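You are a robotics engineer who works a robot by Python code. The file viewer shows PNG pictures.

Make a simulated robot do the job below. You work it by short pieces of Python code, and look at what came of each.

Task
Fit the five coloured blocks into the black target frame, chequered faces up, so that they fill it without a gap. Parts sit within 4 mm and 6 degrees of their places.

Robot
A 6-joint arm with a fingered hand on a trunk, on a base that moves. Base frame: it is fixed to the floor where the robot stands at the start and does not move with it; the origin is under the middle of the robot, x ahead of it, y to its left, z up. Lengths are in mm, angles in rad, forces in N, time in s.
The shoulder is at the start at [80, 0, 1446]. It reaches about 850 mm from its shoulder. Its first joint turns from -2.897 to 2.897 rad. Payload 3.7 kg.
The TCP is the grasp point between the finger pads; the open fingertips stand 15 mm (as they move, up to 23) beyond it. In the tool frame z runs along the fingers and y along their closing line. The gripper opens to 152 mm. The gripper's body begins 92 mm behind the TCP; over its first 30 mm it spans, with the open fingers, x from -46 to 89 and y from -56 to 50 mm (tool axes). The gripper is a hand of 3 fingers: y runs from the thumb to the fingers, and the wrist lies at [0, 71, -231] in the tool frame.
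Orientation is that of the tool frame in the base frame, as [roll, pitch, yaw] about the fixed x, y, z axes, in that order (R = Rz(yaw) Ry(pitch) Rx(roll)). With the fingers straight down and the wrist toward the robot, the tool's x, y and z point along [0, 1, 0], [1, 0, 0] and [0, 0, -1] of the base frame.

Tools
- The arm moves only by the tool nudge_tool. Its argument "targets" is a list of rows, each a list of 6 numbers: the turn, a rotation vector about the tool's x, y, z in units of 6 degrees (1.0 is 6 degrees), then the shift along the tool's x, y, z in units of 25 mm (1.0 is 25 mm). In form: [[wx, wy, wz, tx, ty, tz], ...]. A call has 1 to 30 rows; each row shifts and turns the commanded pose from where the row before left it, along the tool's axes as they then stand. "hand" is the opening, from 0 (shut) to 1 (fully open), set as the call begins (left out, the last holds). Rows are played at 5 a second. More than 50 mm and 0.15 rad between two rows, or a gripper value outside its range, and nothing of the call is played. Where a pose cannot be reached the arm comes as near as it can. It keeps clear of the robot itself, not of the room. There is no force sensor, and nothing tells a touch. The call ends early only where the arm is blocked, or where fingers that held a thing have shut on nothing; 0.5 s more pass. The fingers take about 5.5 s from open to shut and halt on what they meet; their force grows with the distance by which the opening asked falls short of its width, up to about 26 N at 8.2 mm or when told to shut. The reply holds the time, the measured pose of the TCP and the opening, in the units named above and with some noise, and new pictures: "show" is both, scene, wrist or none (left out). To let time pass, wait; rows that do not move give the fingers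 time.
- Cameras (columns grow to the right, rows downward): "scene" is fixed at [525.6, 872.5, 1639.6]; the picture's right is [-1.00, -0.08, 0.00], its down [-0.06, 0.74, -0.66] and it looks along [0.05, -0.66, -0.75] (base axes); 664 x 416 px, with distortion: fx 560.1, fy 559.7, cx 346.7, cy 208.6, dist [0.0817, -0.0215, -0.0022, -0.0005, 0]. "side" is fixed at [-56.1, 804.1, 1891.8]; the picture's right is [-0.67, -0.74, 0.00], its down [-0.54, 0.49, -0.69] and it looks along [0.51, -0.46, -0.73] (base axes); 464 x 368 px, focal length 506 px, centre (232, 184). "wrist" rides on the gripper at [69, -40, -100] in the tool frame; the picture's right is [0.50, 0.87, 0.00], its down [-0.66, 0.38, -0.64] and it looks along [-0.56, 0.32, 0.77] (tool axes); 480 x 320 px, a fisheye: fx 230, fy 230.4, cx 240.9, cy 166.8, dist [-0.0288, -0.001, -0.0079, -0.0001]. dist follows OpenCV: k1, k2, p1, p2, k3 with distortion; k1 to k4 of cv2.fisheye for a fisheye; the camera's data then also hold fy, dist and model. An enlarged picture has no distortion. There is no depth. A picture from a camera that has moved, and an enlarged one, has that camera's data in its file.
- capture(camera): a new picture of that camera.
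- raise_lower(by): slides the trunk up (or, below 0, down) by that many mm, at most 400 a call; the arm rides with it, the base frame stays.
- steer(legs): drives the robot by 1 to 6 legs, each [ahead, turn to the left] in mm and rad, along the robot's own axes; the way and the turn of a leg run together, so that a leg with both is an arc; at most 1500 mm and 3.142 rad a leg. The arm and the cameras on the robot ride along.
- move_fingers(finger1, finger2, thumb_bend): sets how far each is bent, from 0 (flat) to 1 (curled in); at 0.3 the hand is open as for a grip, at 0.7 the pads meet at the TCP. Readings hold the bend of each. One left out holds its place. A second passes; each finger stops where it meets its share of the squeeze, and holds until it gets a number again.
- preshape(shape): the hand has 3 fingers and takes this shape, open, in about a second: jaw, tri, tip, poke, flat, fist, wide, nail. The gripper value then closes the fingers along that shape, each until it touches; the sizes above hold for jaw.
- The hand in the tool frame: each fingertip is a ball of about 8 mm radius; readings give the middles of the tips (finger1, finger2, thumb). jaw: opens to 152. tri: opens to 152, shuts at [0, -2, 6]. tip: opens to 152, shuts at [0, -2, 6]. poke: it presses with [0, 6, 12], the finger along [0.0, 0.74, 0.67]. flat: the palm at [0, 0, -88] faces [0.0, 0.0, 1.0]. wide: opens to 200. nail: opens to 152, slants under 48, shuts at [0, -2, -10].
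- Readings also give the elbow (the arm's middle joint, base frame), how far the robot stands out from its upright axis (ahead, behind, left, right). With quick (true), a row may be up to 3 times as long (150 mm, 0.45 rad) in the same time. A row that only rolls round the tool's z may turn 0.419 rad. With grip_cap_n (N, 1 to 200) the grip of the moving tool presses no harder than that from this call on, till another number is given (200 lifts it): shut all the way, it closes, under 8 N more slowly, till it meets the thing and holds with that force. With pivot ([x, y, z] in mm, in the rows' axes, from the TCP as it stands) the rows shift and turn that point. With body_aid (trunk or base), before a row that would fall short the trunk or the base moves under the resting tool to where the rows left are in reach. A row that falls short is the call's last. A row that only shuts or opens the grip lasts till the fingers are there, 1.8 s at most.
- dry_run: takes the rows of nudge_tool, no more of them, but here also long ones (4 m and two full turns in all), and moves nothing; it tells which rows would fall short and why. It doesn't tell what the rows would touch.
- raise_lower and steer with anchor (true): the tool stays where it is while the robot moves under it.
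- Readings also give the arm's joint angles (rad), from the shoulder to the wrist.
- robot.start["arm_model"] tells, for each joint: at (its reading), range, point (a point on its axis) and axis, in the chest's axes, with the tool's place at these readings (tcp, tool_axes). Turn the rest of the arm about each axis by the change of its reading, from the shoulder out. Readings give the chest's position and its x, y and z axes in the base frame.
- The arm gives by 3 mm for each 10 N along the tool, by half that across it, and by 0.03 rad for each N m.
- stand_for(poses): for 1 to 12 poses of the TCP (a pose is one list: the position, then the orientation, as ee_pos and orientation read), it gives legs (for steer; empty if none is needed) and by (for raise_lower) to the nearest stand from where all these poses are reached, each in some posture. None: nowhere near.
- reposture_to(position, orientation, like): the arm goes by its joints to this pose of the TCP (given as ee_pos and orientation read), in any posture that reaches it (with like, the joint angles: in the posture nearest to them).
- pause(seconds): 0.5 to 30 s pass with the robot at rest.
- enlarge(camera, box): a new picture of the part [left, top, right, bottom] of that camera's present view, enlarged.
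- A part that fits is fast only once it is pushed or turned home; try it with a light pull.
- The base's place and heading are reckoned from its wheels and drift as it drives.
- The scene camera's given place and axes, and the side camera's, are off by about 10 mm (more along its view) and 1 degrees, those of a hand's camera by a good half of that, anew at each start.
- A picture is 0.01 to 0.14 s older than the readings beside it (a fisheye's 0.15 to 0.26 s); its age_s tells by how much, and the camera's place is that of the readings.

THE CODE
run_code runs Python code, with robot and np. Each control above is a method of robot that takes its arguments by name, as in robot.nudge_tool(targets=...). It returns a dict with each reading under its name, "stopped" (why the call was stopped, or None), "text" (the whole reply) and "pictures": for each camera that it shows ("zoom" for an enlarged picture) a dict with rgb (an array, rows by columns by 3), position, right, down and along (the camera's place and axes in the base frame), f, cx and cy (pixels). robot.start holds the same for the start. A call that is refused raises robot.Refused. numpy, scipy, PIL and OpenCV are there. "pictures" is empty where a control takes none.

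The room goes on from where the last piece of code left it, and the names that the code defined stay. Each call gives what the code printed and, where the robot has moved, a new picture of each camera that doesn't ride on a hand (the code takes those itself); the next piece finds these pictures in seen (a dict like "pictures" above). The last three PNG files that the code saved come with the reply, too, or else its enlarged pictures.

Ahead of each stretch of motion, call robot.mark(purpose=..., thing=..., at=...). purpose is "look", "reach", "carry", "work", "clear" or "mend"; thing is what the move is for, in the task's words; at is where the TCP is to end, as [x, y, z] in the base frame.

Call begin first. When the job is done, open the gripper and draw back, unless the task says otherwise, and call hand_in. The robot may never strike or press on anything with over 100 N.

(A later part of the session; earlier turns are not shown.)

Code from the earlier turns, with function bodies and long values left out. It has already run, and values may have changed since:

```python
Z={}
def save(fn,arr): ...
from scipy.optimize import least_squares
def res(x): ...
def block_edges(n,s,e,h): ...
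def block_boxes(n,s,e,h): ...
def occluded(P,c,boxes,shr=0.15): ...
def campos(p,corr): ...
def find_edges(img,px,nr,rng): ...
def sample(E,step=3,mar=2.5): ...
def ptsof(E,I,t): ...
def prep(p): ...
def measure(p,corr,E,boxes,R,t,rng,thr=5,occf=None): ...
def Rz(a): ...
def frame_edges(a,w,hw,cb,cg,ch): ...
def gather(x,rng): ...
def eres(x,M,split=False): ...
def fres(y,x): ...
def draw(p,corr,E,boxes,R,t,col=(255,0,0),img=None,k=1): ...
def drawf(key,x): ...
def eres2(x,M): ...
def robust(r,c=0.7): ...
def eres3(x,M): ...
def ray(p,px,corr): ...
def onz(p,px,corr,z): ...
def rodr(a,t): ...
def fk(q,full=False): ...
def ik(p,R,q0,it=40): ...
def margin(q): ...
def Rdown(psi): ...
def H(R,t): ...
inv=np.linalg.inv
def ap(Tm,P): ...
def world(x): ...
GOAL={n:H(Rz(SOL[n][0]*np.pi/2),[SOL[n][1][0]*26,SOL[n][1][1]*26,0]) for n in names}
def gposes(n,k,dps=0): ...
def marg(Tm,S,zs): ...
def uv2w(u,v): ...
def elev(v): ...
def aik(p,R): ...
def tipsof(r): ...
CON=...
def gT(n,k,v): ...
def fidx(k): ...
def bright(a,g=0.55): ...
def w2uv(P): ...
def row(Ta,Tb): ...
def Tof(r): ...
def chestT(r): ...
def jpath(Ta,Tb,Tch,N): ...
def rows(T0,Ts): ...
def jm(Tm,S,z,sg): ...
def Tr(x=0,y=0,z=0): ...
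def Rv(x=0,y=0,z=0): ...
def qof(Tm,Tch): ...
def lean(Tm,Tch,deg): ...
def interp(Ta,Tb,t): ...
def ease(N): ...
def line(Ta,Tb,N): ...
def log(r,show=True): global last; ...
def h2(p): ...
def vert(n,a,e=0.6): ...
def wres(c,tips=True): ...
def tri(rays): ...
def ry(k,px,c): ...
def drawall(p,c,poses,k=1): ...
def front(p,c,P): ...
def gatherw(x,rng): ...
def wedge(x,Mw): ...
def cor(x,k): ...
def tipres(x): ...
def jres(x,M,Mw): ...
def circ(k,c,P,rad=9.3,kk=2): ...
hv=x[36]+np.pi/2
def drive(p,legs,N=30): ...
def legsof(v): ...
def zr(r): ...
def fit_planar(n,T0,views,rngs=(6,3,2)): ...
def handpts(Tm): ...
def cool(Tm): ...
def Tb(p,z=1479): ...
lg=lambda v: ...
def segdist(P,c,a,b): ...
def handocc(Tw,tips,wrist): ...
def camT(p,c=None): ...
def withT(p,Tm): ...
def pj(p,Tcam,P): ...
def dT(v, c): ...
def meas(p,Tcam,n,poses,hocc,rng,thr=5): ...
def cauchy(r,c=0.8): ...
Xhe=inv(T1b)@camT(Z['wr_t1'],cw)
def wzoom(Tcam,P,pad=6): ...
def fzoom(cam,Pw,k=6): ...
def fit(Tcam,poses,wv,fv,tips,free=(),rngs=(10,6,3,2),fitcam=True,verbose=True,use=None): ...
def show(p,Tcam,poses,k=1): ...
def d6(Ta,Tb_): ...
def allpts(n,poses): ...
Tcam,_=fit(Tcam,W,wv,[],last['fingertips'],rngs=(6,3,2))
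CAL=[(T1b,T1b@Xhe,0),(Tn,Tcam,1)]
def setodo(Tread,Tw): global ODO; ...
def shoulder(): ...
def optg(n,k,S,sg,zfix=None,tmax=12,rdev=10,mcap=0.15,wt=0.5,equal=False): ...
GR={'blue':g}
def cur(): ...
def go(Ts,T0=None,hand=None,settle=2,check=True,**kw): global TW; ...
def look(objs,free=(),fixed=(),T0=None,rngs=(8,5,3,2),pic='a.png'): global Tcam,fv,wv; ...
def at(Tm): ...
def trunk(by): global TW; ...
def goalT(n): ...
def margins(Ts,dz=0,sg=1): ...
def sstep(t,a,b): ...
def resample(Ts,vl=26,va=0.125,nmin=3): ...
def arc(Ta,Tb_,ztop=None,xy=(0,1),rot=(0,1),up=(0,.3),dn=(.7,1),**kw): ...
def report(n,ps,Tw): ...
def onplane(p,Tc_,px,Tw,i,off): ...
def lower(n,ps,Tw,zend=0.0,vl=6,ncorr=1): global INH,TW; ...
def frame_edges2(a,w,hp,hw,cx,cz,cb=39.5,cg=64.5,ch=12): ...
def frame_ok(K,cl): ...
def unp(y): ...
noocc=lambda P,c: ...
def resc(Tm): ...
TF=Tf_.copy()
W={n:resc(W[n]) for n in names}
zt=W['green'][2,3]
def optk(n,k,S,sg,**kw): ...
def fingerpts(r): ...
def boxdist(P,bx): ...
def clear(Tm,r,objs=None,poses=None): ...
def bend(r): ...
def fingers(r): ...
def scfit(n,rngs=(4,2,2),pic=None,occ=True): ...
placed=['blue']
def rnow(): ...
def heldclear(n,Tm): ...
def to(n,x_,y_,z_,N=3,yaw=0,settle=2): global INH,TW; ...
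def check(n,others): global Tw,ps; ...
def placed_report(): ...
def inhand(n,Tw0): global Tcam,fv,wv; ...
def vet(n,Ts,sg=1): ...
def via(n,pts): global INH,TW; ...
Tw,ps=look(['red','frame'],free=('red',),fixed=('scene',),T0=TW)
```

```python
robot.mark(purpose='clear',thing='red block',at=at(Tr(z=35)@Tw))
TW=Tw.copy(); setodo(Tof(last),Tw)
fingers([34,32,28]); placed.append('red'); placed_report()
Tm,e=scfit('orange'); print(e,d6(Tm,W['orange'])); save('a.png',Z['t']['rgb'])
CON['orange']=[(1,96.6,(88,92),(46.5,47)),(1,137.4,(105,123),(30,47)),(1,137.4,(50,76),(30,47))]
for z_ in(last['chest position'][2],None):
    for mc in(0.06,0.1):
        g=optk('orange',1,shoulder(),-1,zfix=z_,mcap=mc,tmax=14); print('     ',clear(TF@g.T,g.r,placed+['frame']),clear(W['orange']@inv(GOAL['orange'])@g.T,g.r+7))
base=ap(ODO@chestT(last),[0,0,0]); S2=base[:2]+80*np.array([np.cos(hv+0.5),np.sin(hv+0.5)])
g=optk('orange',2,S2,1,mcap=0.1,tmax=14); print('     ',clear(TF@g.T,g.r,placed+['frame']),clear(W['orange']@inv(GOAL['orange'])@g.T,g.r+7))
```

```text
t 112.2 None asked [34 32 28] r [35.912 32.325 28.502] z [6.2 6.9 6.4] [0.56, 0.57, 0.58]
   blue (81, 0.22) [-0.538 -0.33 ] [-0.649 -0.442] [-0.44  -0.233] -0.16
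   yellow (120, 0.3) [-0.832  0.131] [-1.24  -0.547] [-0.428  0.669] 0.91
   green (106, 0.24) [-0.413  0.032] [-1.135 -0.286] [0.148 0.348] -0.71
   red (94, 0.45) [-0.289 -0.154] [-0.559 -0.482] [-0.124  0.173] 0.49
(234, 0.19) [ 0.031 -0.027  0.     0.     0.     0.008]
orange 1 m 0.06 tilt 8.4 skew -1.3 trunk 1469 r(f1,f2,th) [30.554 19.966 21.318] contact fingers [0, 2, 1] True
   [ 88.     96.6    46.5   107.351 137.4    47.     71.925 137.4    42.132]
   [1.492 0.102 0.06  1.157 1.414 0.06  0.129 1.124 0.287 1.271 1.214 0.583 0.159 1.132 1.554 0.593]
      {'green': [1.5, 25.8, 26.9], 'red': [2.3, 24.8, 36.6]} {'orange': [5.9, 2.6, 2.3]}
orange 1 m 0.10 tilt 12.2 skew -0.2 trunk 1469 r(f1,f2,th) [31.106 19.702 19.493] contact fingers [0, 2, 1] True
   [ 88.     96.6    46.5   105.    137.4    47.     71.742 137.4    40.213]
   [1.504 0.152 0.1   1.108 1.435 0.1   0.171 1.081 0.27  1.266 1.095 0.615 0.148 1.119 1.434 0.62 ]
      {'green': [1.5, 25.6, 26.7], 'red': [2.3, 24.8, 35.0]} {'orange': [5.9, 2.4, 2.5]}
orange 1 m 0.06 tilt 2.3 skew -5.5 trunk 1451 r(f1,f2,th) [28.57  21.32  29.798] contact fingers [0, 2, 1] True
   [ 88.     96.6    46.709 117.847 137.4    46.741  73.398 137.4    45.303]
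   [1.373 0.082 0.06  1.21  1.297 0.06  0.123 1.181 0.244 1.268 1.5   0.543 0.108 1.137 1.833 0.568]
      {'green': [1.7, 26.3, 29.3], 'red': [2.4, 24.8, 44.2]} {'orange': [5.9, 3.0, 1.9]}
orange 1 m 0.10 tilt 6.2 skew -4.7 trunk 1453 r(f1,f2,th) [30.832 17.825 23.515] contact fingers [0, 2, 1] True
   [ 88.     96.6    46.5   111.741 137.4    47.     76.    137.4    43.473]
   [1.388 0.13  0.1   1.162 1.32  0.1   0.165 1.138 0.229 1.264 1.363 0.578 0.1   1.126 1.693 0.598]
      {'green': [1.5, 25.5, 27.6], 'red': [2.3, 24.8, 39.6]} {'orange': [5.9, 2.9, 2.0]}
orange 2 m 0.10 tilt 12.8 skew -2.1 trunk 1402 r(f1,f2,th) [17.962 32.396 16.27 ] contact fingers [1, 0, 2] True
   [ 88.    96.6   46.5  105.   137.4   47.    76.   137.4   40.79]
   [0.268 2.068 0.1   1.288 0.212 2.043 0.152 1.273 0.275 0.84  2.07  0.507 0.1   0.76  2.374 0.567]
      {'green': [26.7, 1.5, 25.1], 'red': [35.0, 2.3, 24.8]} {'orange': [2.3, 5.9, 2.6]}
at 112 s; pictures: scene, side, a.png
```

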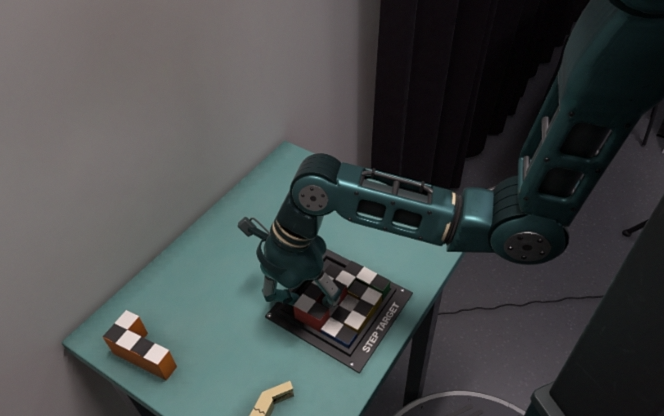

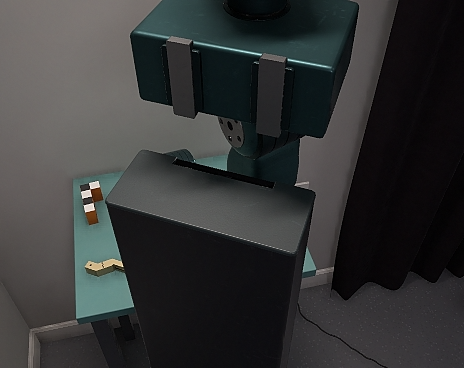

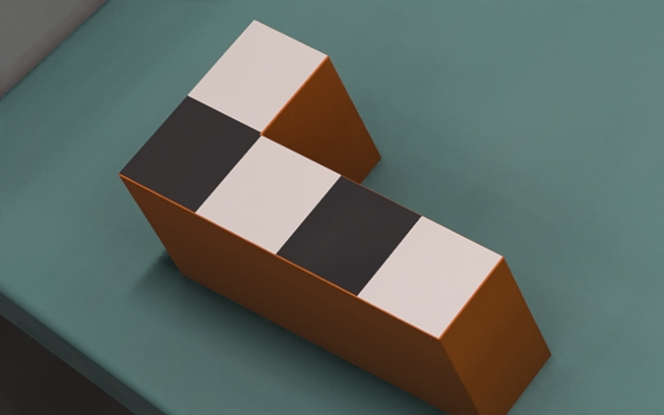

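```python
CON['orange']=[(1,96.6,(90,92),(46.8,47.2)),(1,137.4,(105,123),(30,47)),(1,137.4,(50,76),(30,47))]
g=optk('orange',1,shoulder(),-1,zfix=1448,mcap=0.075,tmax=14); GR['orange']=g
Tpk=W['orange']@inv(GOAL['orange'])@g.T; print(clear(Tpk,[39]*3),clear(TF@g.T,g.r,placed))
Thov=Tr(z=27)@Tpk; Tup=Tr(z=33)@TW
def yawof(Tm): return np.arctan2(Tm[1,1],Tm[0,1])
S=shoulder(); ya,yb=yawof(Tup),yawof(Thov); yb=ya+(yb-ya)%(2*np.pi); print(np.degrees([ya,yb]))
Ra=H(Rdown(ya).T@Tup[:3,:3],[0,0,0]); Rb=H(Rdown(yb).T@Thov[:3,:3],[0,0,0])
from scipy.interpolate import PchipInterpolator
def spin(k,ln,N=60):
    f=PchipInterpolator([0,0.22,0.42,0.65,1],[0,*k,1]); o=[]
    for t in np.linspace(0,1,N+1):
        R=Rdown(ya+(yb-ya)*t)@interp(Ra,Rb,t)[:3,:3]@Rv(x=ln*np.sin(np.pi*t)**2)[:3,:3]
        o.append(H(R,Tup[:3,3]+(Thov[:3,3]-Tup[:3,3])*f(t)))
    return o
best=[]
for ln in(-5,0,5):
  for k1 in(0.3,0.4,0.5):
    for k2 in(0.5,0.55,0.6,0.65):
        for k3 in(0.6,0.66,0.72,0.78):
            if k1<k2<k3: m=margins(spin([k1,k2,k3],ln,24)); best.append((min(m[:,0].min(),m[:-1,2].min()),ln,k1,k2,k3))
best.sort(reverse=True); print(best[:4]); print([b for b in best if b[1]==0][:3])
b=[b for b in best if b[1]==0][0]
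Ts=resample(spin(b[2:],0),va=0.143); print(len(Ts),max(np.linalg.norm(r[:3]) for r in rows(Tup,Ts))*np.radians(6))
Tch=ODO@chestT(last)
for Tm in Ts[::3]+Ts[-1:]: print(w2uv(Tm[:3,3]).round(),round(Tm[2,3]-zt),qof(Tm,Tch)[0][4:],round(qof(Tm,Tch)[1]),clear(Tm,[39]*3),'cam v',w2uv(ap(Tm,[90,-52,-115]))[0,1].round())
```

```text
orange 1 m 0.07 tilt 3.2 skew -5.7 trunk 1448 r(f1,f2,th) [28.425 21.481 30.464] contact fingers [0, 2, 1] True
   [ 90.     96.6    46.8   120.614 137.4    47.     75.456 137.4    44.864]
   [1.361 0.098 0.075 1.201 1.289 0.075 0.138 1.175 0.227 1.257 1.5   0.55  0.093 1.123 1.829 0.577]
{'orange': [6.6, 9.2, 2.5]} {'green': [1.8, 25.9, 30.5], 'red': [4.3, 24.8, 46.3]}
[-152.533  182.336]
[(np.float64(0.036147019067594786), -5, 0.5, 0.65, 0.66), (np.float64(0.03608347225941202), -5, 0.4, 0.65, 0.66), (np.float64(0.036055316651472824), -5, 0.3, 0.65, 0.66), (np.float64(0.005630393814406887), -5, 0.5, 0.6, 0.66)]
[(np.float64(-0.035491953928505904), 0, 0.5, 0.55, 0.6), (np.float64(-0.036025138592915784), 0, 0.4, 0.55, 0.6), (np.float64(-0.04295607261559331), 0, 0.3, 0.55, 0.6)]
52 0.14898994612993693
[[-30.  38.]] 77 [ 0.267 -1.436  2.494] 422 {'red': [24.4, 17.8, 16.0]} cam v 150.0
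[[-52.  56.]] 77 [ 0.33  -1.461  2.352] 439 {'red': [41.1, 16.0, 32.2]} cam v 161.0
[[-81.  77.]] 78 [ 0.412 -1.503  2.148] 464 {'red': [66.6, 16.2, 61.7]} cam v 171.0
[[-110.  100.]] 78 [ 0.493 -1.572  1.886] 494 {} cam v 172.0
[[-132.  117.]] 78 [ 0.546 -1.679  1.57 ] 523 {} cam v 157.0
[[-141.  123.]] 78 [ 0.537 -1.828  1.214] 543 {} cam v 124.0
[[-145.  127.]] 78 [ 0.438 -1.966  0.813] 562 {} cam v 85.0
[[-148.  129.]] 78 [ 0.246 -2.039  0.368] 580 {} cam v 52.0
[[-152.  132.]] 78 [-0.002 -2.015 -0.084] 594 {} cam v 32.0
[[-155.  134.]] 78 [-0.246 -1.927 -0.497] 600 {} cam v 31.0
[[-159.  137.]] 78 [-0.457 -1.828 -0.883] 598 {} cam v 48.0
[[-166.  143.]] 78 [-0.607 -1.692 -1.244] 591 {} cam v 83.0
[[-179.  152.]] 78 [-0.678 -1.505 -1.564] 584 {'orange': [57.4, 13.0, 67.1]} cam v 128.0
[[-195.  164.]] 78 [-0.675 -1.297 -1.859] 579 {'orange': [48.8, 10.2, 35.2]} cam v 175.0
[[-212.  178.]] 78 [-0.606 -1.095 -2.144] 578 {'orange': [41.0, 10.1, 13.8]} cam v 218.0
[[-228.  190.]] 79 [-0.485 -0.92  -2.427] 581 {'orange': [33.4, 11.0, 12.5]} cam v 253.0
[[-242.  201.]] 79 [-0.336 -0.786 -2.696] 586 {'orange': [25.6, 14.3, 12.9]} cam v 277.0
[[-252.  208.]] 79 [-0.197 -0.696 -2.918] 592 {'orange': [18.0, 17.2, 16.0]} cam v 293.0
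[[-252.  208.]] 79 [-0.197 -0.696 -2.918] 592 {'orange': [18.0, 17.2, 16.0]} cam v 293.0
at 112 s; pictures: none, as the robot has not moved
```

```python
def spin2(k,ln,dip,N=60):
    return [Tr(z=-dip*(sstep(t,0.1,0.35)-sstep(t,0.5,0.68))+4*np.sin(np.pi*sstep(t,0.6,1)))@Tm for t,Tm in zip(np.linspace(0,1,N+1),spin(k,ln,N))]
best=[]
for ln in(-8,-4):
  for k1 in(0.35,0.45):
    for k2 in(0.54,0.58,0.62,0.66):
        for k3 in(0.64,0.68,0.72):
            if k1<k2<k3: m=margins(spin2([k1,k2,k3],ln,12,24)); best.append((min(m[:,0].min(),m[:-1,2].min()),ln,k1,k2,k3))
best.sort(reverse=True); b=best[0]; print(b)
Ts=resample(spin2(b[2:],b[1],12),va=0.25,vl=30); print(len(Ts),margins(Ts).min(0)[[0,2]])
mn=min(min([99]+[min(v) for v in clear(Tm,[39]*3).values()]) for Tm in Ts); print(mn)
assert mn>9 and len(Ts)<=30 and b[0]>0.04
go(line(TW,Tup,4),settle=0)
robot.mark(purpose='reach',thing='orange block',at=at(Tpk))
go(Ts,hand=62/152,settle=0,quick=True); log(robot.pause(seconds=0.5),False)
placed_report()
Tw,ps=look(['orange','frame']); CAL.append((Tof(last),Tcam,2)); print(d6(Tw,Thov))
```

```text
(np.float64(0.07541515601183635), -8, 0.35, 0.62, 0.64)
30 [0.075 0.138]
12.0
t 113.3 stopped None read-cmd [-0.901 -0.194 -0.3   -0.039  0.048  0.005] grip 40.8 q [-0.927, -0.016, 0.0, 1.876, 0.253, -1.431, 2.52] trunk 1468.9
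t 119.7 stopped None read-cmd [-0.267 -2.246 -0.261 -0.104  0.108  0.13 ] grip 62.8 q [-1.239, 0.721, 0.0, 0.688, -0.195, -0.696, -2.925] trunk 1468.9
   blue (109, 0.12) [-0.512 -0.213] [-0.587 -0.287] [-0.427 -0.127] 0.12
   yellow (123, 0.27) [-0.847  0.096] [-1.243 -0.563] [-0.455  0.618] 0.88
   green (108, 0.3) [-0.438  0.02 ] [-1.101 -0.271] [0.076 0.311] -0.65
   red (165, 0.34) [-0.451 -0.369] [-0.611 -0.563] [-0.354 -0.175] 0.29
  fit: ['wo208:0.30', 'wo192:0.48', 'wg75:0.40', 'wy5:1.33', 'wr19:1.34', 'wo212:0.26', 'wf61:0.85']
  seen-read [ 1.926  3.208  0.675 -4.003  1.742  0.436]
[ 1.459  0.963  0.414 -4.049  1.791  0.338]
at 120 s; pictures: scene, side, a.png
```

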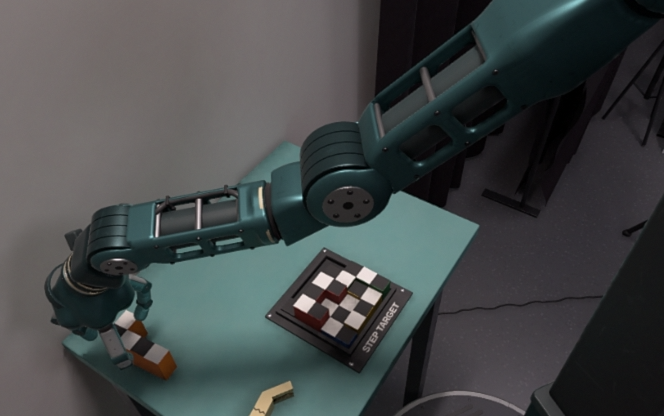

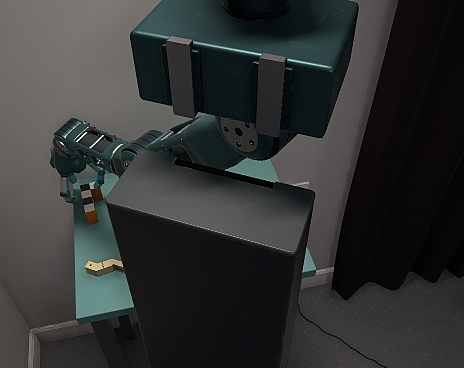

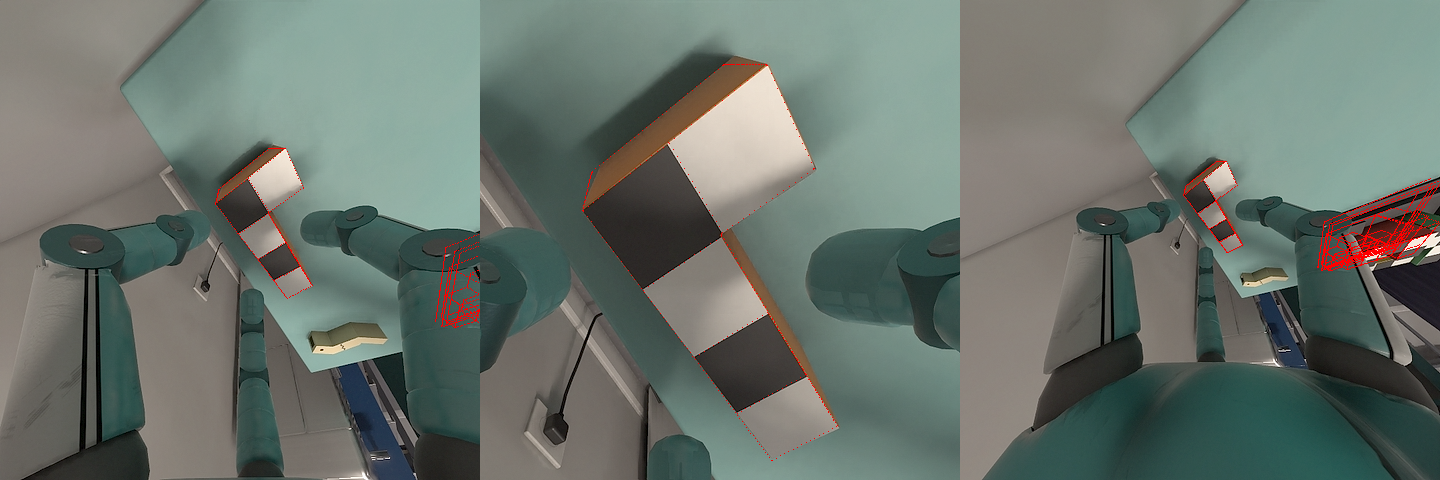

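```python
def prefit(n,T0):
    Tc_=T0@Xhe; p=wzoom(Tc_,allpts(n,W),20)
    for rng in(14,8,4):
        m=meas(p,Tc_,n,W,handocc(Tc_@inv(Xhe),last['fingertips'],True),rng); k=(m['K']=='top')|(m['K']=='chk')
        v=least_squares(lambda v:cauchy(((pj(p,Tr(*v)@Tc_,ap(W[n],m['P'][k]))-m['q'][k])*m['n'][k]).sum(1),rng/3),np.zeros(3)).x; Tc_=Tr(*v)@Tc_
    return Tc_@inv(Xhe)
T0_=prefit('orange',cur()); print(d6(T0_,cur()))
Tw,ps=look(['orange','frame'],T0=T0_,rngs=(2,2)); CAL.append((Tof(last),Tcam,2)); print(d6(Tw,Thov))
```

```text
[ 1.016  1.102  1.165 -0.    -0.     0.   ]
  fit: ['wo215:0.13', 'wo217:0.23', 'wg62:0.26', 'wy12:0.31', 'wr84:0.19', 'wo208:0.20', 'wf45:0.30']
  seen-read [ 0.898  1.059  1.119  0.161 -0.065  0.009]
[ 0.431 -1.186  0.858  0.117 -0.012 -0.088]
at 120 s; pictures: a.png
```

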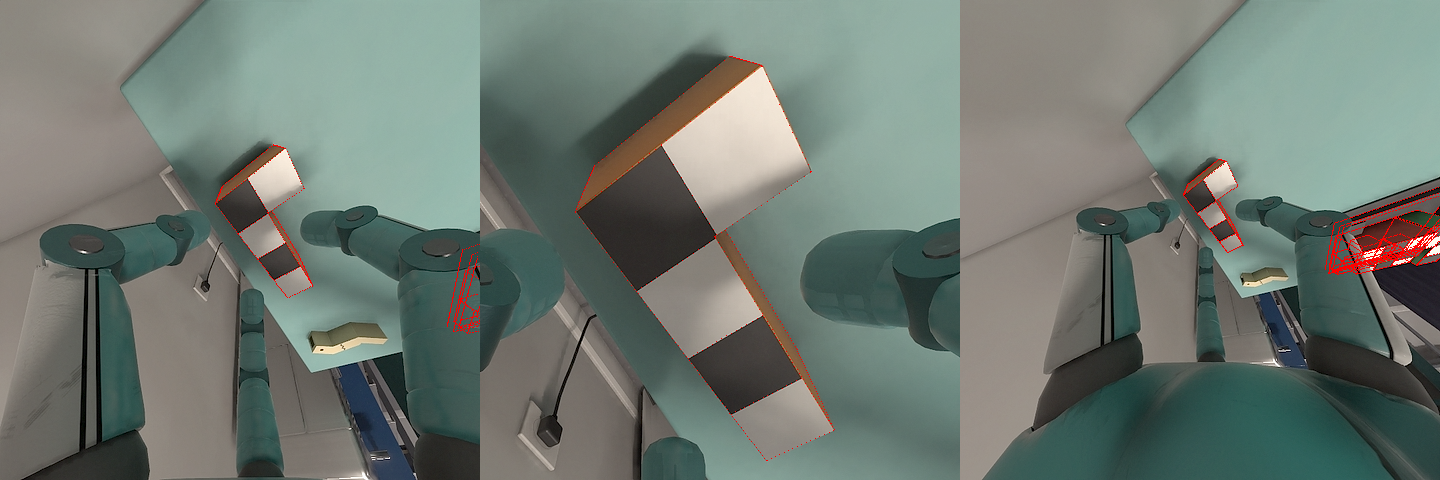

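```python
setodo(Tof(last),Tw); TW=Tw.copy()
go(line(TW,Tr(z=23)@Tpk,1),settle=0); trunk(-23); log(robot.pause(seconds=0.5),False)
Tw,ps=look(['orange','frame'],T0=prefit('orange',TW),rngs=(2,2)); CAL.append((Tof(last),Tcam,2)); print(d6(Tw,Tpk))
print(ap(GOAL['orange']@inv(W['orange'])@Tw,tipsof(g.r)))
```

```text
t 120.9 stopped None read-cmd [ 0.543  0.914 -0.342 -0.044  0.053 -0.088] grip 62.8 q [-1.241, 0.723, 0.0, 0.663, -0.202, -0.675, -2.911] trunk 1468.9
t 121.8 stopped None read-cmd [ 0.043  0.917 -0.542 -0.044  0.053 -0.088] grip 62.8 trunk 1446.4
  fit: ['wo213:0.12', 'wo216:0.29', 'wg7:0.10', 'wy23:0.37', 'wr60:0.23', 'wo215:0.17', 'wf36:0.27']
  seen-read [-0.575 -0.355  0.499  0.158 -0.056 -0.054]
[-0.332  0.46  -0.243  0.114 -0.003 -0.142]
[[ 89.446  96.918  46.506]
 [ 75.002 137.758  44.656]
 [120.162 137.642  46.761]]
at 122 s; pictures: scene, side, a.png
```

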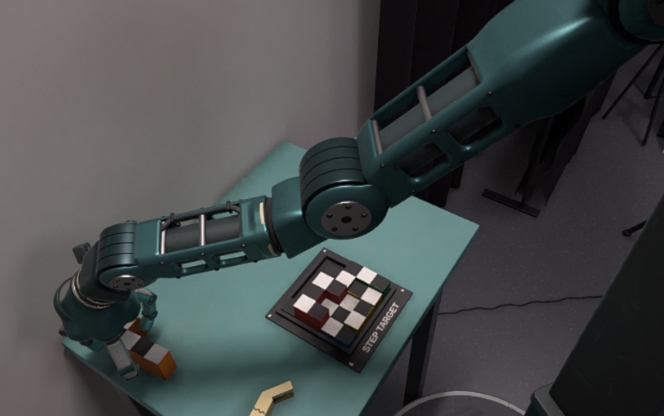

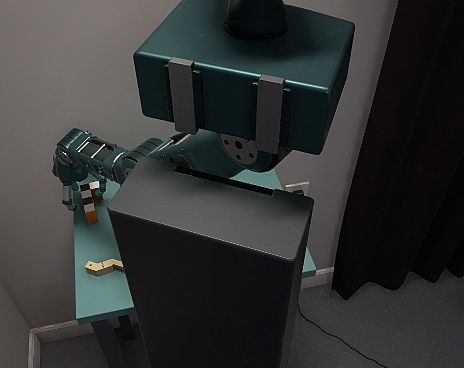

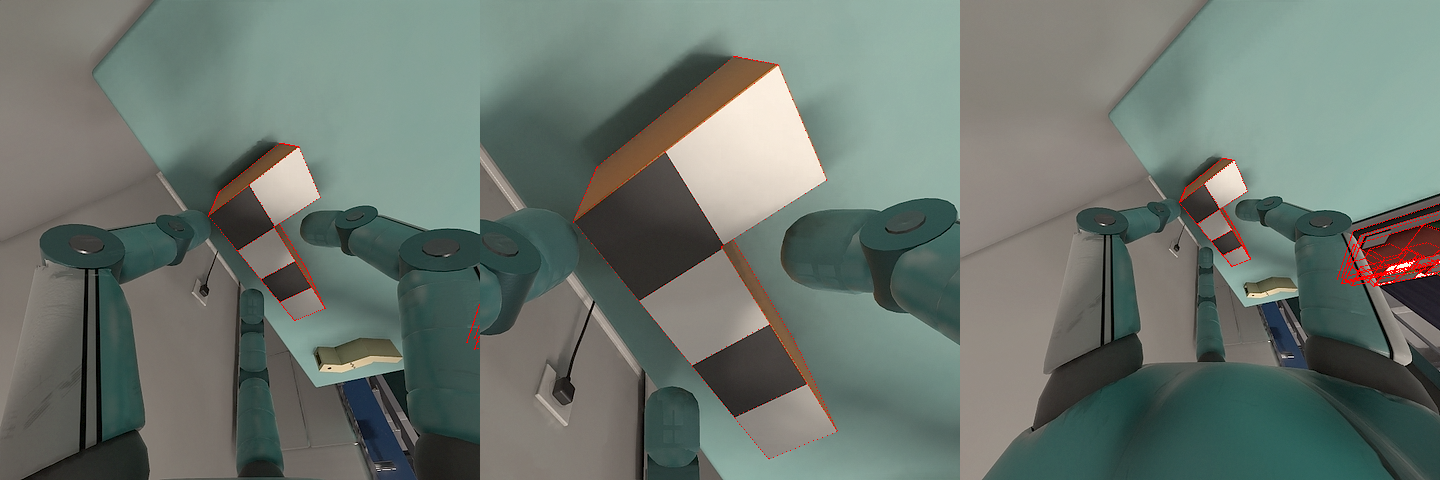

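```python
fingers(g.r+[0.5,0.5,0]); fingers(g.r-[7,4,5.5]); log(robot.pause(seconds=0.5),False); print(rnow())
Tw0=Tw.copy(); ps=inhand('orange',Tw0)
Tw,ps=look(['orange','frame'],free=('orange',),fixed=('scene','side'),T0=Tw0,rngs=(4,3,2)); print('block moved',d6(ps['orange'],W['orange']),d6(Tw,Tw0)); print(ap(GOAL['orange']@inv(ps['orange'])@Tw,last['fingertips']))
```

```text
t 123.2 None asked [28.925 21.981 30.464] r [30.29  23.952 30.104] z [6.3 5.7 5.7] [0.59, 0.62, 0.57]
t 124.5 None asked [21.425 17.481 24.964] r [25.701 18.37  22.901] z [9.  6.8 5.3] [0.6, 0.65, 0.61]
[25.701 18.37  22.901]
  fit: ['wo181:0.15', 'wo181:0.27']
block moved [ 2.241  2.124 -0.584  0.656 -0.577 -1.982]
[[ 90.208  99.525  43.882]
 [ 76.351 135.459  43.996]
 [111.988 135.588  47.015]]
  fit: ['wo181:0.13', 'wo181:0.26', 'wg8:0.79', 'wy28:0.29', 'wr73:0.27', 'wo182:0.22', 'wf47:0.20', 'fo94:0.29', 'fo181:0.19']
  seen-read [-0.749 -1.142 -0.065  0.124 -0.085 -0.185]
block moved [ 1.864  2.02   0.527  0.586 -0.452 -1.938] [-0.27   0.014  1.035 -0.097  0.083  0.036]
[[ 90.178  99.521  43.897]
 [ 76.326 135.457  43.994]
 [111.961 135.58   47.044]]
at 125 s; pictures: scene, side, a.png, b.png
```

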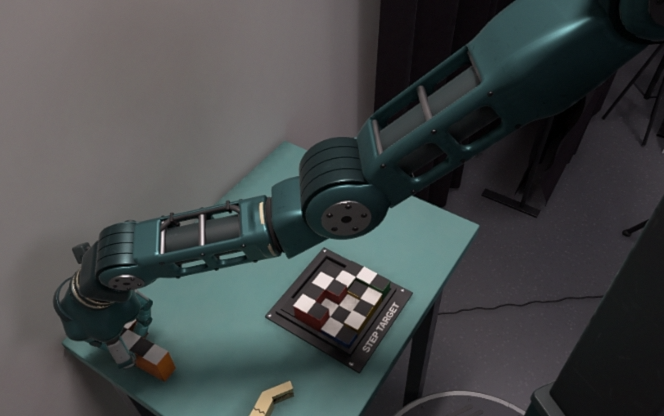

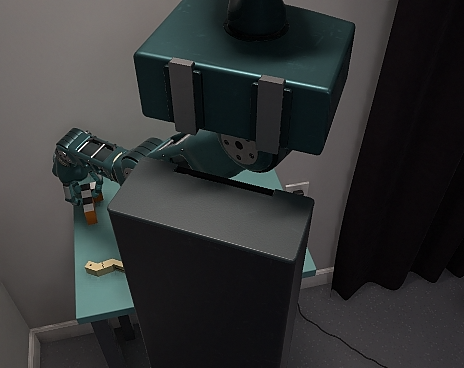

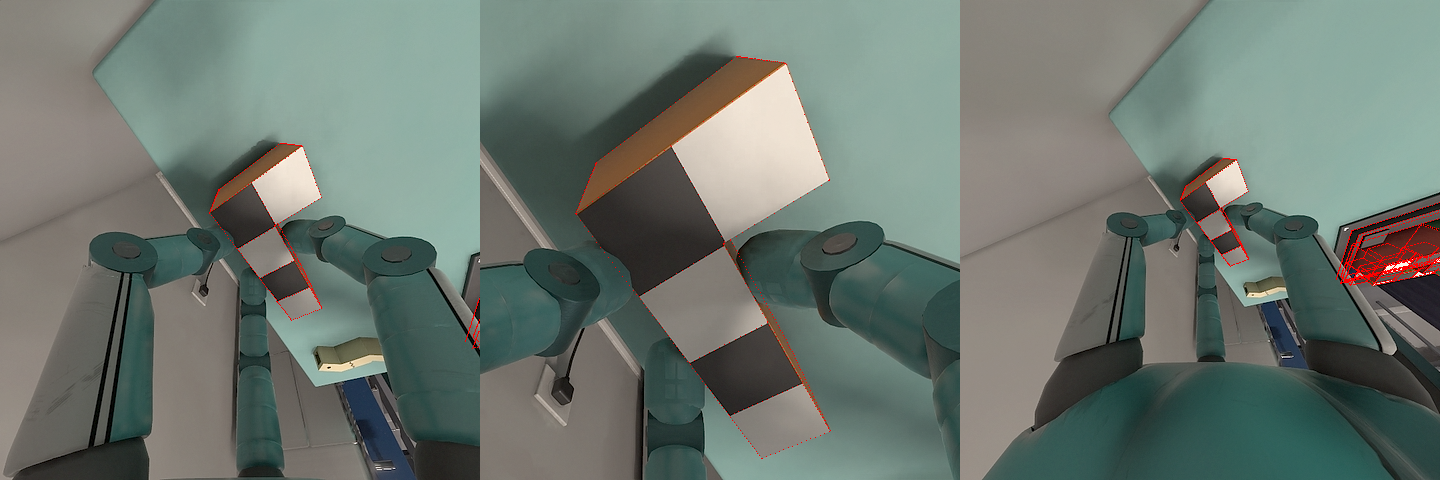

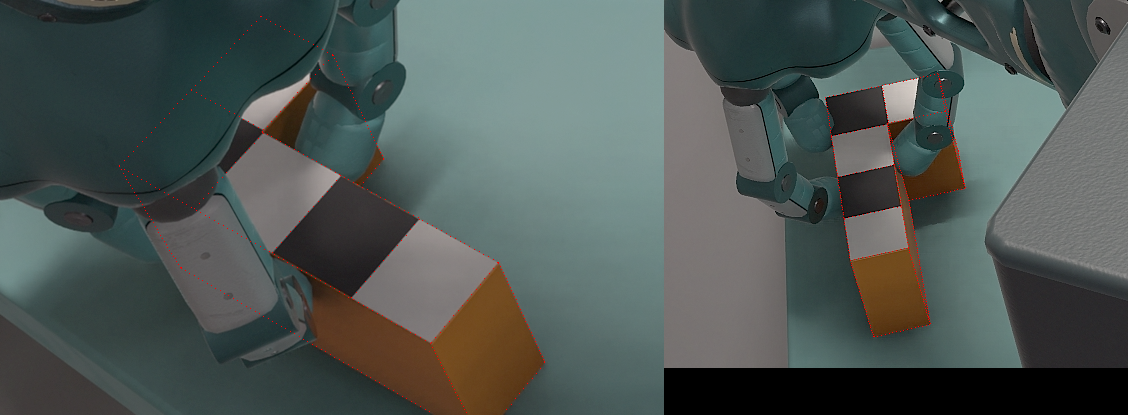

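```python
INH=inv(Tw)@ps['orange']; TW=Tw.copy(); setodo(Tof(last),Tw)
robot.mark(purpose='carry',thing='orange block',at=at(goalT('orange')@inv(INH)))
trunk(27); log(robot.pause(seconds=0.5),False); W['orange']=TW@INH
Tw,ps=look(['orange','frame'],free=('orange',),fixed=('scene','side'),T0=TW,rngs=(6,4,3,2)); print('in hand',d6(ps['orange'],Tw@INH),d6(Tw,TW)); print(ap(GOAL['orange']@inv(ps['orange'])@Tw,last['fingertips']))
```

```text
t 125.8 stopped None read-cmd [-1.197  0.311 -0.7    0.048  0.092 -0.172] grip 27.7 trunk 1474.5
  fit: ['wo173:0.15', 'wo173:0.22', 'wg54:0.22', 'wy28:0.26', 'wr105:0.20', 'wb4:0.29', 'wo173:0.20', 'wf55:0.23', 'fo89:0.30', 'fo189:0.22']
  seen-read [ 0.226 -0.445  0.325  0.094 -0.212  0.144]
in hand [ 2.137  2.088 -0.794  2.301 -2.242 -0.552] [ 0.832  0.15  -0.975  0.143 -0.119 -0.027]
[[ 90.359  98.854  44.942]
 [ 76.053 135.493  43.647]
 [110.741 136.097  46.456]]
at 126 s; pictures: scene, side, a.png, b.png
```

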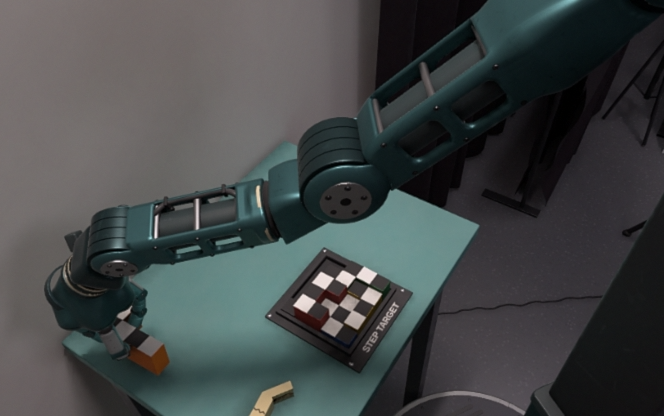

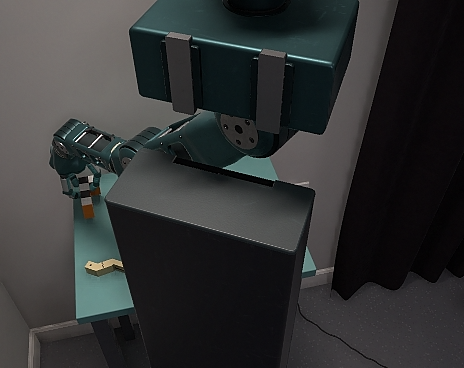

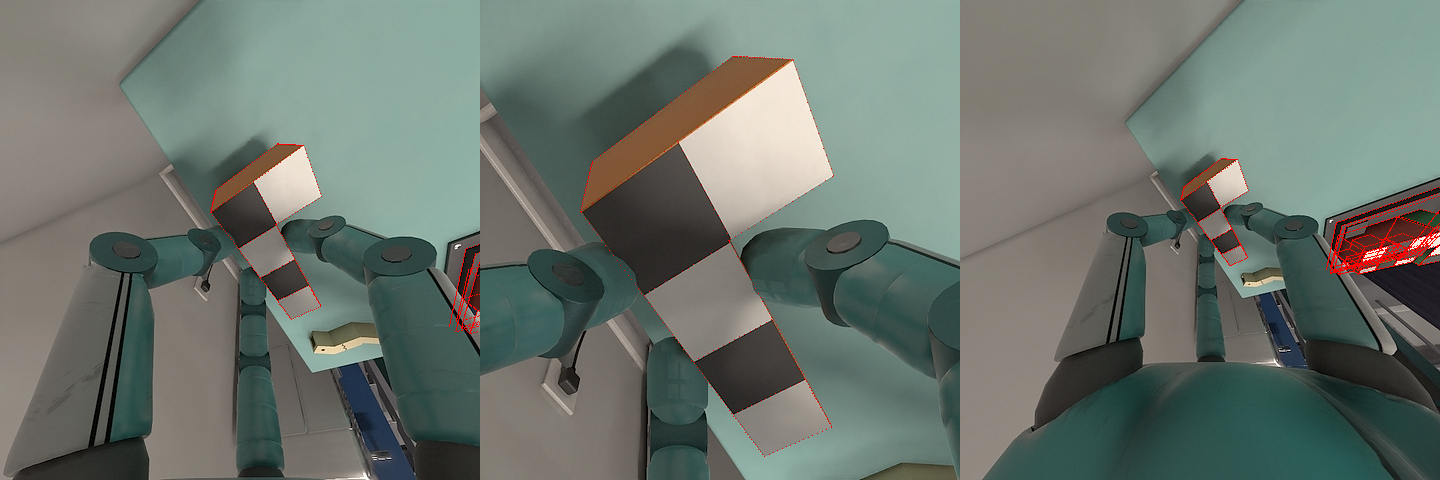

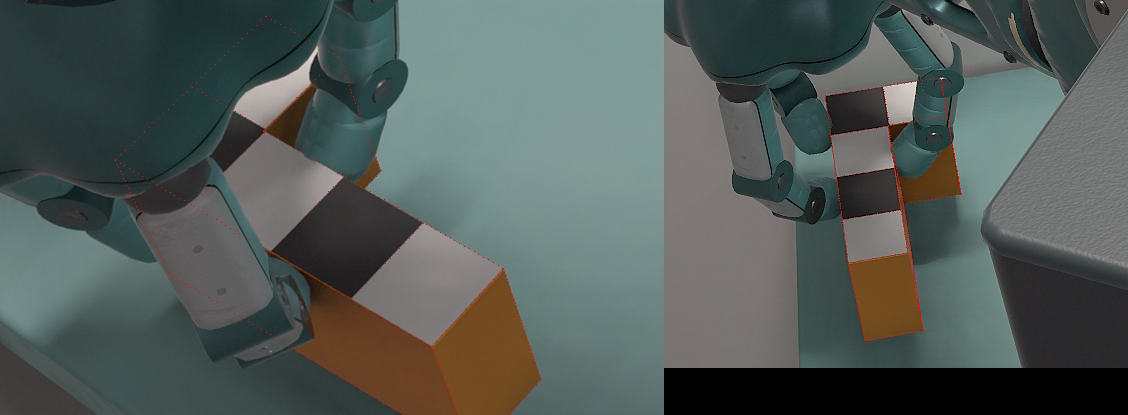

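```python
INH=inv(Tw)@ps['orange']; TW=Tw.copy(); setodo(Tof(last),Tw)
Tg=TF@Tr(8,11,20)@GOAL['orange']@inv(INH)
Ts=arc(TW,Tg,ztop=TW[2,3]+33,xy=(0.0,0.85),rot=(0.0,0.8),up=(0.05,0.5),dn=(0.76,1),vl=24); ok=vet('orange',Ts,sg=-1); print(ok,margins(Ts,sg=-1)[-3:])
assert ok
go(Ts,settle=0); log(robot.pause(seconds=0.5),False); W['orange']=TW@INH
check('orange',['green','frame']); placed_report()
```

```text
19 [0.168 0.152 0.165 0.133]
({}, 24.4) {}
({}, 26.5) {}
({}, 29.8) {}
({}, 33.8) {}
({}, 38.3) {}
({}, 43.0) {}
({}, 47.6) {}
({}, 51.8) {}
({}, 55.2) {}
({}, 57.6) {}
({}, 58.5) {}
({}, 58.8) {}
({'red': 22.1}, 59.1) {}
({'green': 19.9, 'red': 13.4}, 59.4) {}
({'green': 18.8, 'red': 20.4}, 59.7) {}
({'green': 18.4, 'red': 17.6}, 58.8) {}
({'green': 10.2, 'red': 12.3}, 45.6) {}
({'green': 9.0, 'red': 12.3, 'frame': 18.6}, 33.5) {}
({'green': 9.0, 'red': 12.3, 'frame': 10.0}, 24.9) {}
True [[0.207 1.118 1.531 0.139]
 [0.241 1.148 1.451 0.135]
 [0.266 1.169 1.394 0.133]]
t 130.6 stopped None read-cmd [-1.488 -1.235  0.816 -0.378  0.298 -0.113] grip 27.7 q [-0.946, 0.136, 0.0, 1.635, -0.702, -1.742, -1.836] trunk 1474.2
  fit: ['wg105:0.17', 'wy41:0.12', 'wr60:0.18', 'wb6:0.11', 'wo167:0.17', 'wf68:0.33', 'wg48:0.26', 'wr60:0.42', 'wo168:0.20', 'wf21:0.44', 'wg118:0.28', 'wy43:0.47', 'wb6:0.06', 'wo46:0.20', 'wf61:0.39', 'wg105:0.16', 'wy41:0.21', 'wr60:0.21', 'wb6:0.09', 'wo154:0.19', 'wf67:0.38', 'fo140:0.27']
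  seen-read [-0.685 -0.503 -1.099  0.072 -0.045 -0.163]
orange err mean [10.622 10.579 20.077] min [10.556 10.468 19.682] max [10.687 10.734 20.572] rot [ 0.486 -0.379 -0.146]
  in-hand change [-0.27  -0.295 -0.234  0.297 -0.394  0.057]
   blue (112, 0.15) [-0.565 -0.232] [-0.578 -0.245] [-0.55  -0.217] 0.02
   yellow (122, 0.29) [-0.838  0.141] [-1.243 -0.532] [-0.438  0.675] 0.9
   green (111, 0.29) [-0.454  0.027] [-1.095 -0.254] [0.042 0.308] -0.63
   red (162, 0.28) [-0.4   -0.276] [-0.593 -0.51 ] [-0.282 -0.042] 0.35
at 131 s; pictures: scene, side, a.png, b.png
```

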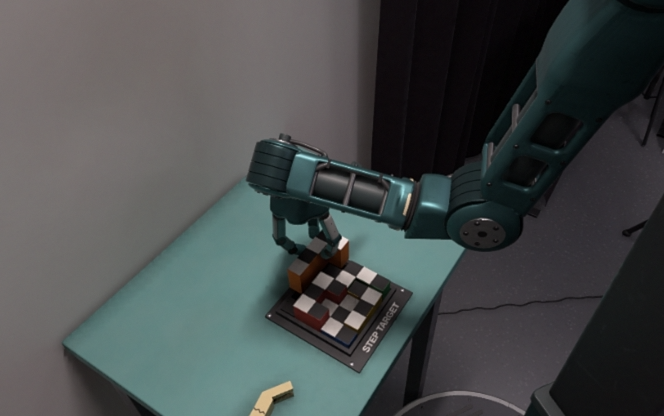

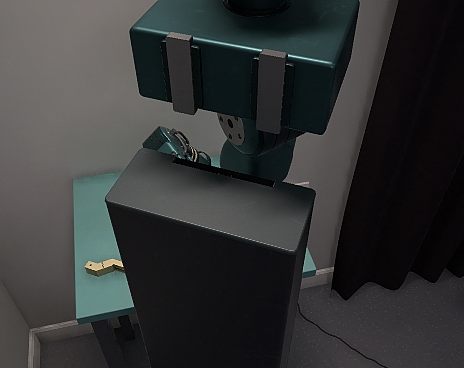

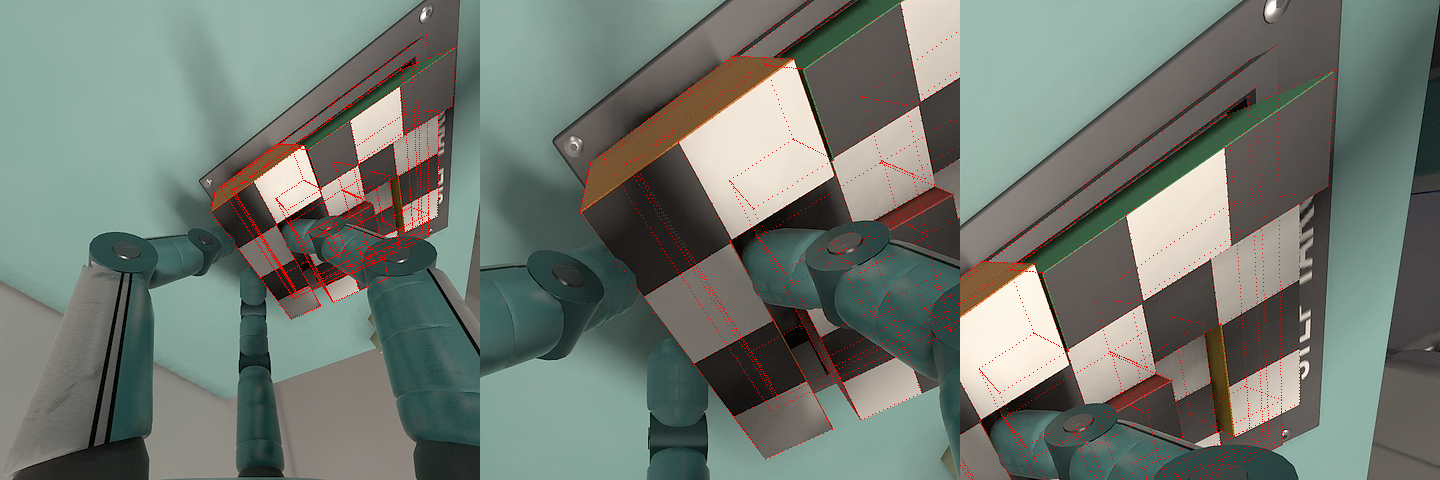

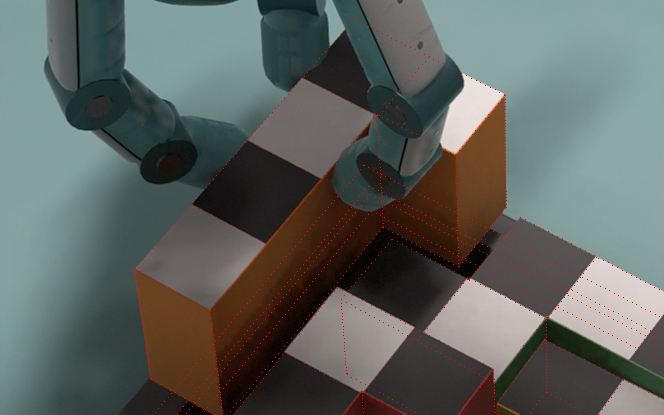

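```python
to('orange',0.45,0.2,13.8,N=4,settle=0); log(robot.pause(seconds=0.5),False)
check('orange',['green','frame']); placed_report()
```

```text
t 132.3 stopped None read-cmd [-0.11  -0.17  -2.01   0.222 -0.111 -0.346] grip 27.7 q [-0.972, 0.12, 0.0, 1.637, -0.688, -1.751, -1.805] trunk 1474.2
  fit: ['wg126:0.20', 'wy49:0.19', 'wr80:0.25', 'wb7:0.25', 'wo167:0.17', 'wg47:0.15', 'wy5:0.36', 'wr82:0.28', 'wo168:0.18', 'wg128:0.16', 'wy49:0.27', 'wr3:0.10', 'wb7:0.28', 'wo59:0.17', 'wg130:0.17', 'wy49:0.20', 'wr83:0.27', 'wb7:0.20', 'wo166:0.17', 'fo103:0.33']
  seen-read [-0.103  0.06   2.203  0.054 -0.009  0.196]
orange err mean [ 0.233  0.339 14.144] min [ 0.168  0.232 13.891] max [ 0.297  0.49  14.475] rot [-0.045  0.314 -0.144]
  in-hand change [ 0.005  0.048  0.078 -0.021  0.012 -0.008]
   blue (112, 0.15) [-0.566 -0.233] [-0.581 -0.248] [-0.549 -0.216] 0.02
   yellow (123, 0.3) [-0.846  0.152] [-1.256 -0.529] [-0.441  0.692] 0.91
   green (103, 0.26) [-0.421  0.025] [-1.125 -0.284] [0.126 0.334] -0.7
   red (157, 0.27) [-0.414 -0.27 ] [-0.573 -0.463] [-0.317 -0.077] 0.29
at 133 s; pictures: scene, side, a.png, b.png
```

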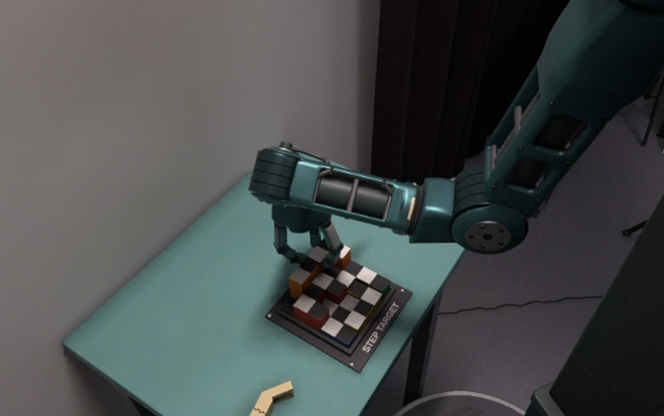

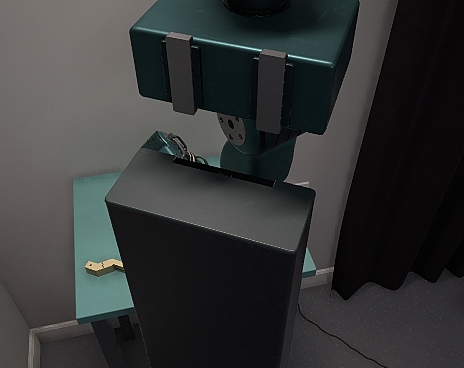

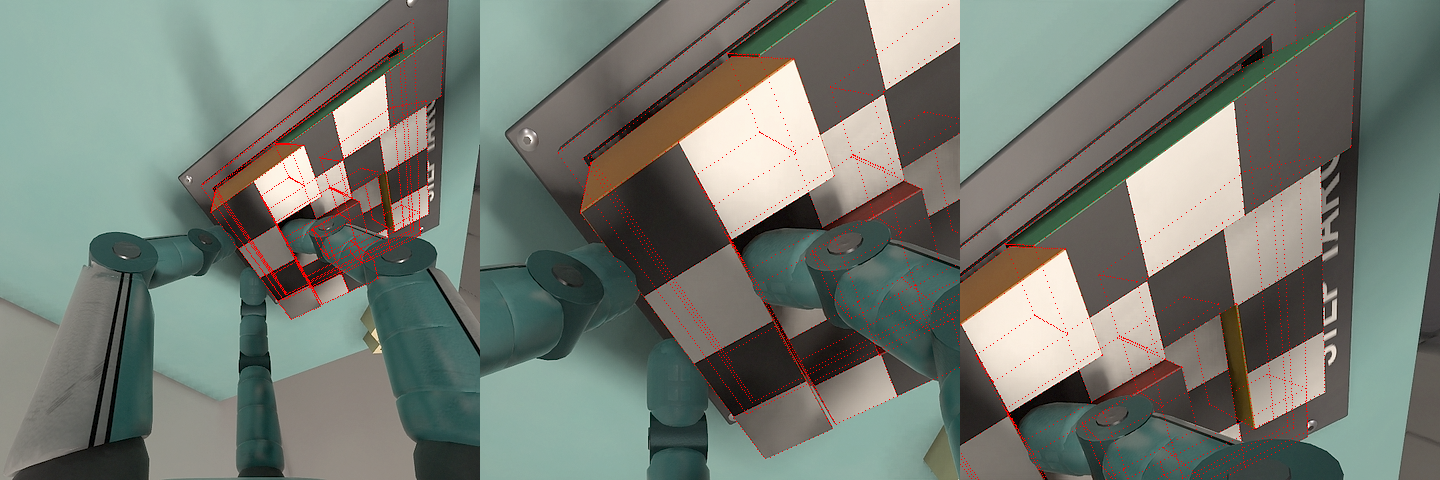

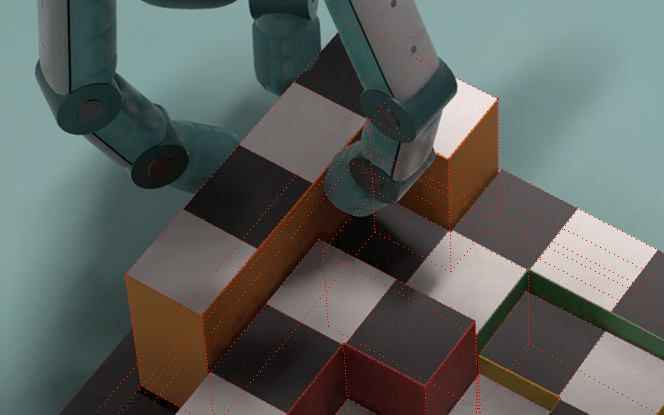

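```python
via('orange',[(0.3,0.2,12.3,-0.1),(0.3,0.15,10,-0.1),(0.3,0.15,7,-0.1),(0.3,0.15,4,-0.1),(0.3,0.15,1.8,-0.1),(0.3,0.15,0.4,-0.1)])
check('orange',['green','frame']); placed_report()
```

```text
t 134.3 stopped None read-cmd [-1.108  0.393  1.702 -0.261  0.2    0.066] grip 27.7 q [-0.979, 0.124, 0.0, 1.578, -0.691, -1.716, -1.768] trunk 1474.2
  fit: ['wg113:0.19', 'wy43:0.20', 'wr87:0.42', 'wb5:0.25', 'wo147:0.17', 'wg36:0.21', 'wr80:0.36', 'wo147:0.18', 'wg117:0.17', 'wy43:0.19', 'wb5:0.29', 'wo53:0.14', 'wg115:0.19', 'wy43:0.13', 'wr87:0.28', 'wb5:0.24', 'wo147:0.17', 'fo87:0.28']
  seen-read [ 1.086 -0.321 -1.9   -0.02   0.05  -0.023]
orange err mean [ 0.466 -0.099  0.335] min [ 0.413 -0.186  0.12 ] max [0.519 0.025 0.495] rot [-0.066 -0.177 -0.118]
  in-hand change [ 0.037  0.181 -0.23  -0.154 -0.102 -0.072]
   blue (112, 0.14) [-0.562 -0.23 ] [-0.575 -0.244] [-0.547 -0.215] 0.02
   yellow (123, 0.31) [-0.844  0.153] [-1.252 -0.526] [-0.44   0.691] 0.91
   green (97, 0.25) [-0.385  0.02 ] [-1.147 -0.315] [0.206 0.353] -0.75
   red (161, 0.29) [-0.377 -0.264] [-0.556 -0.482] [-0.267 -0.047] 0.32
at 135 s; pictures: scene, side, a.png, b.png
```

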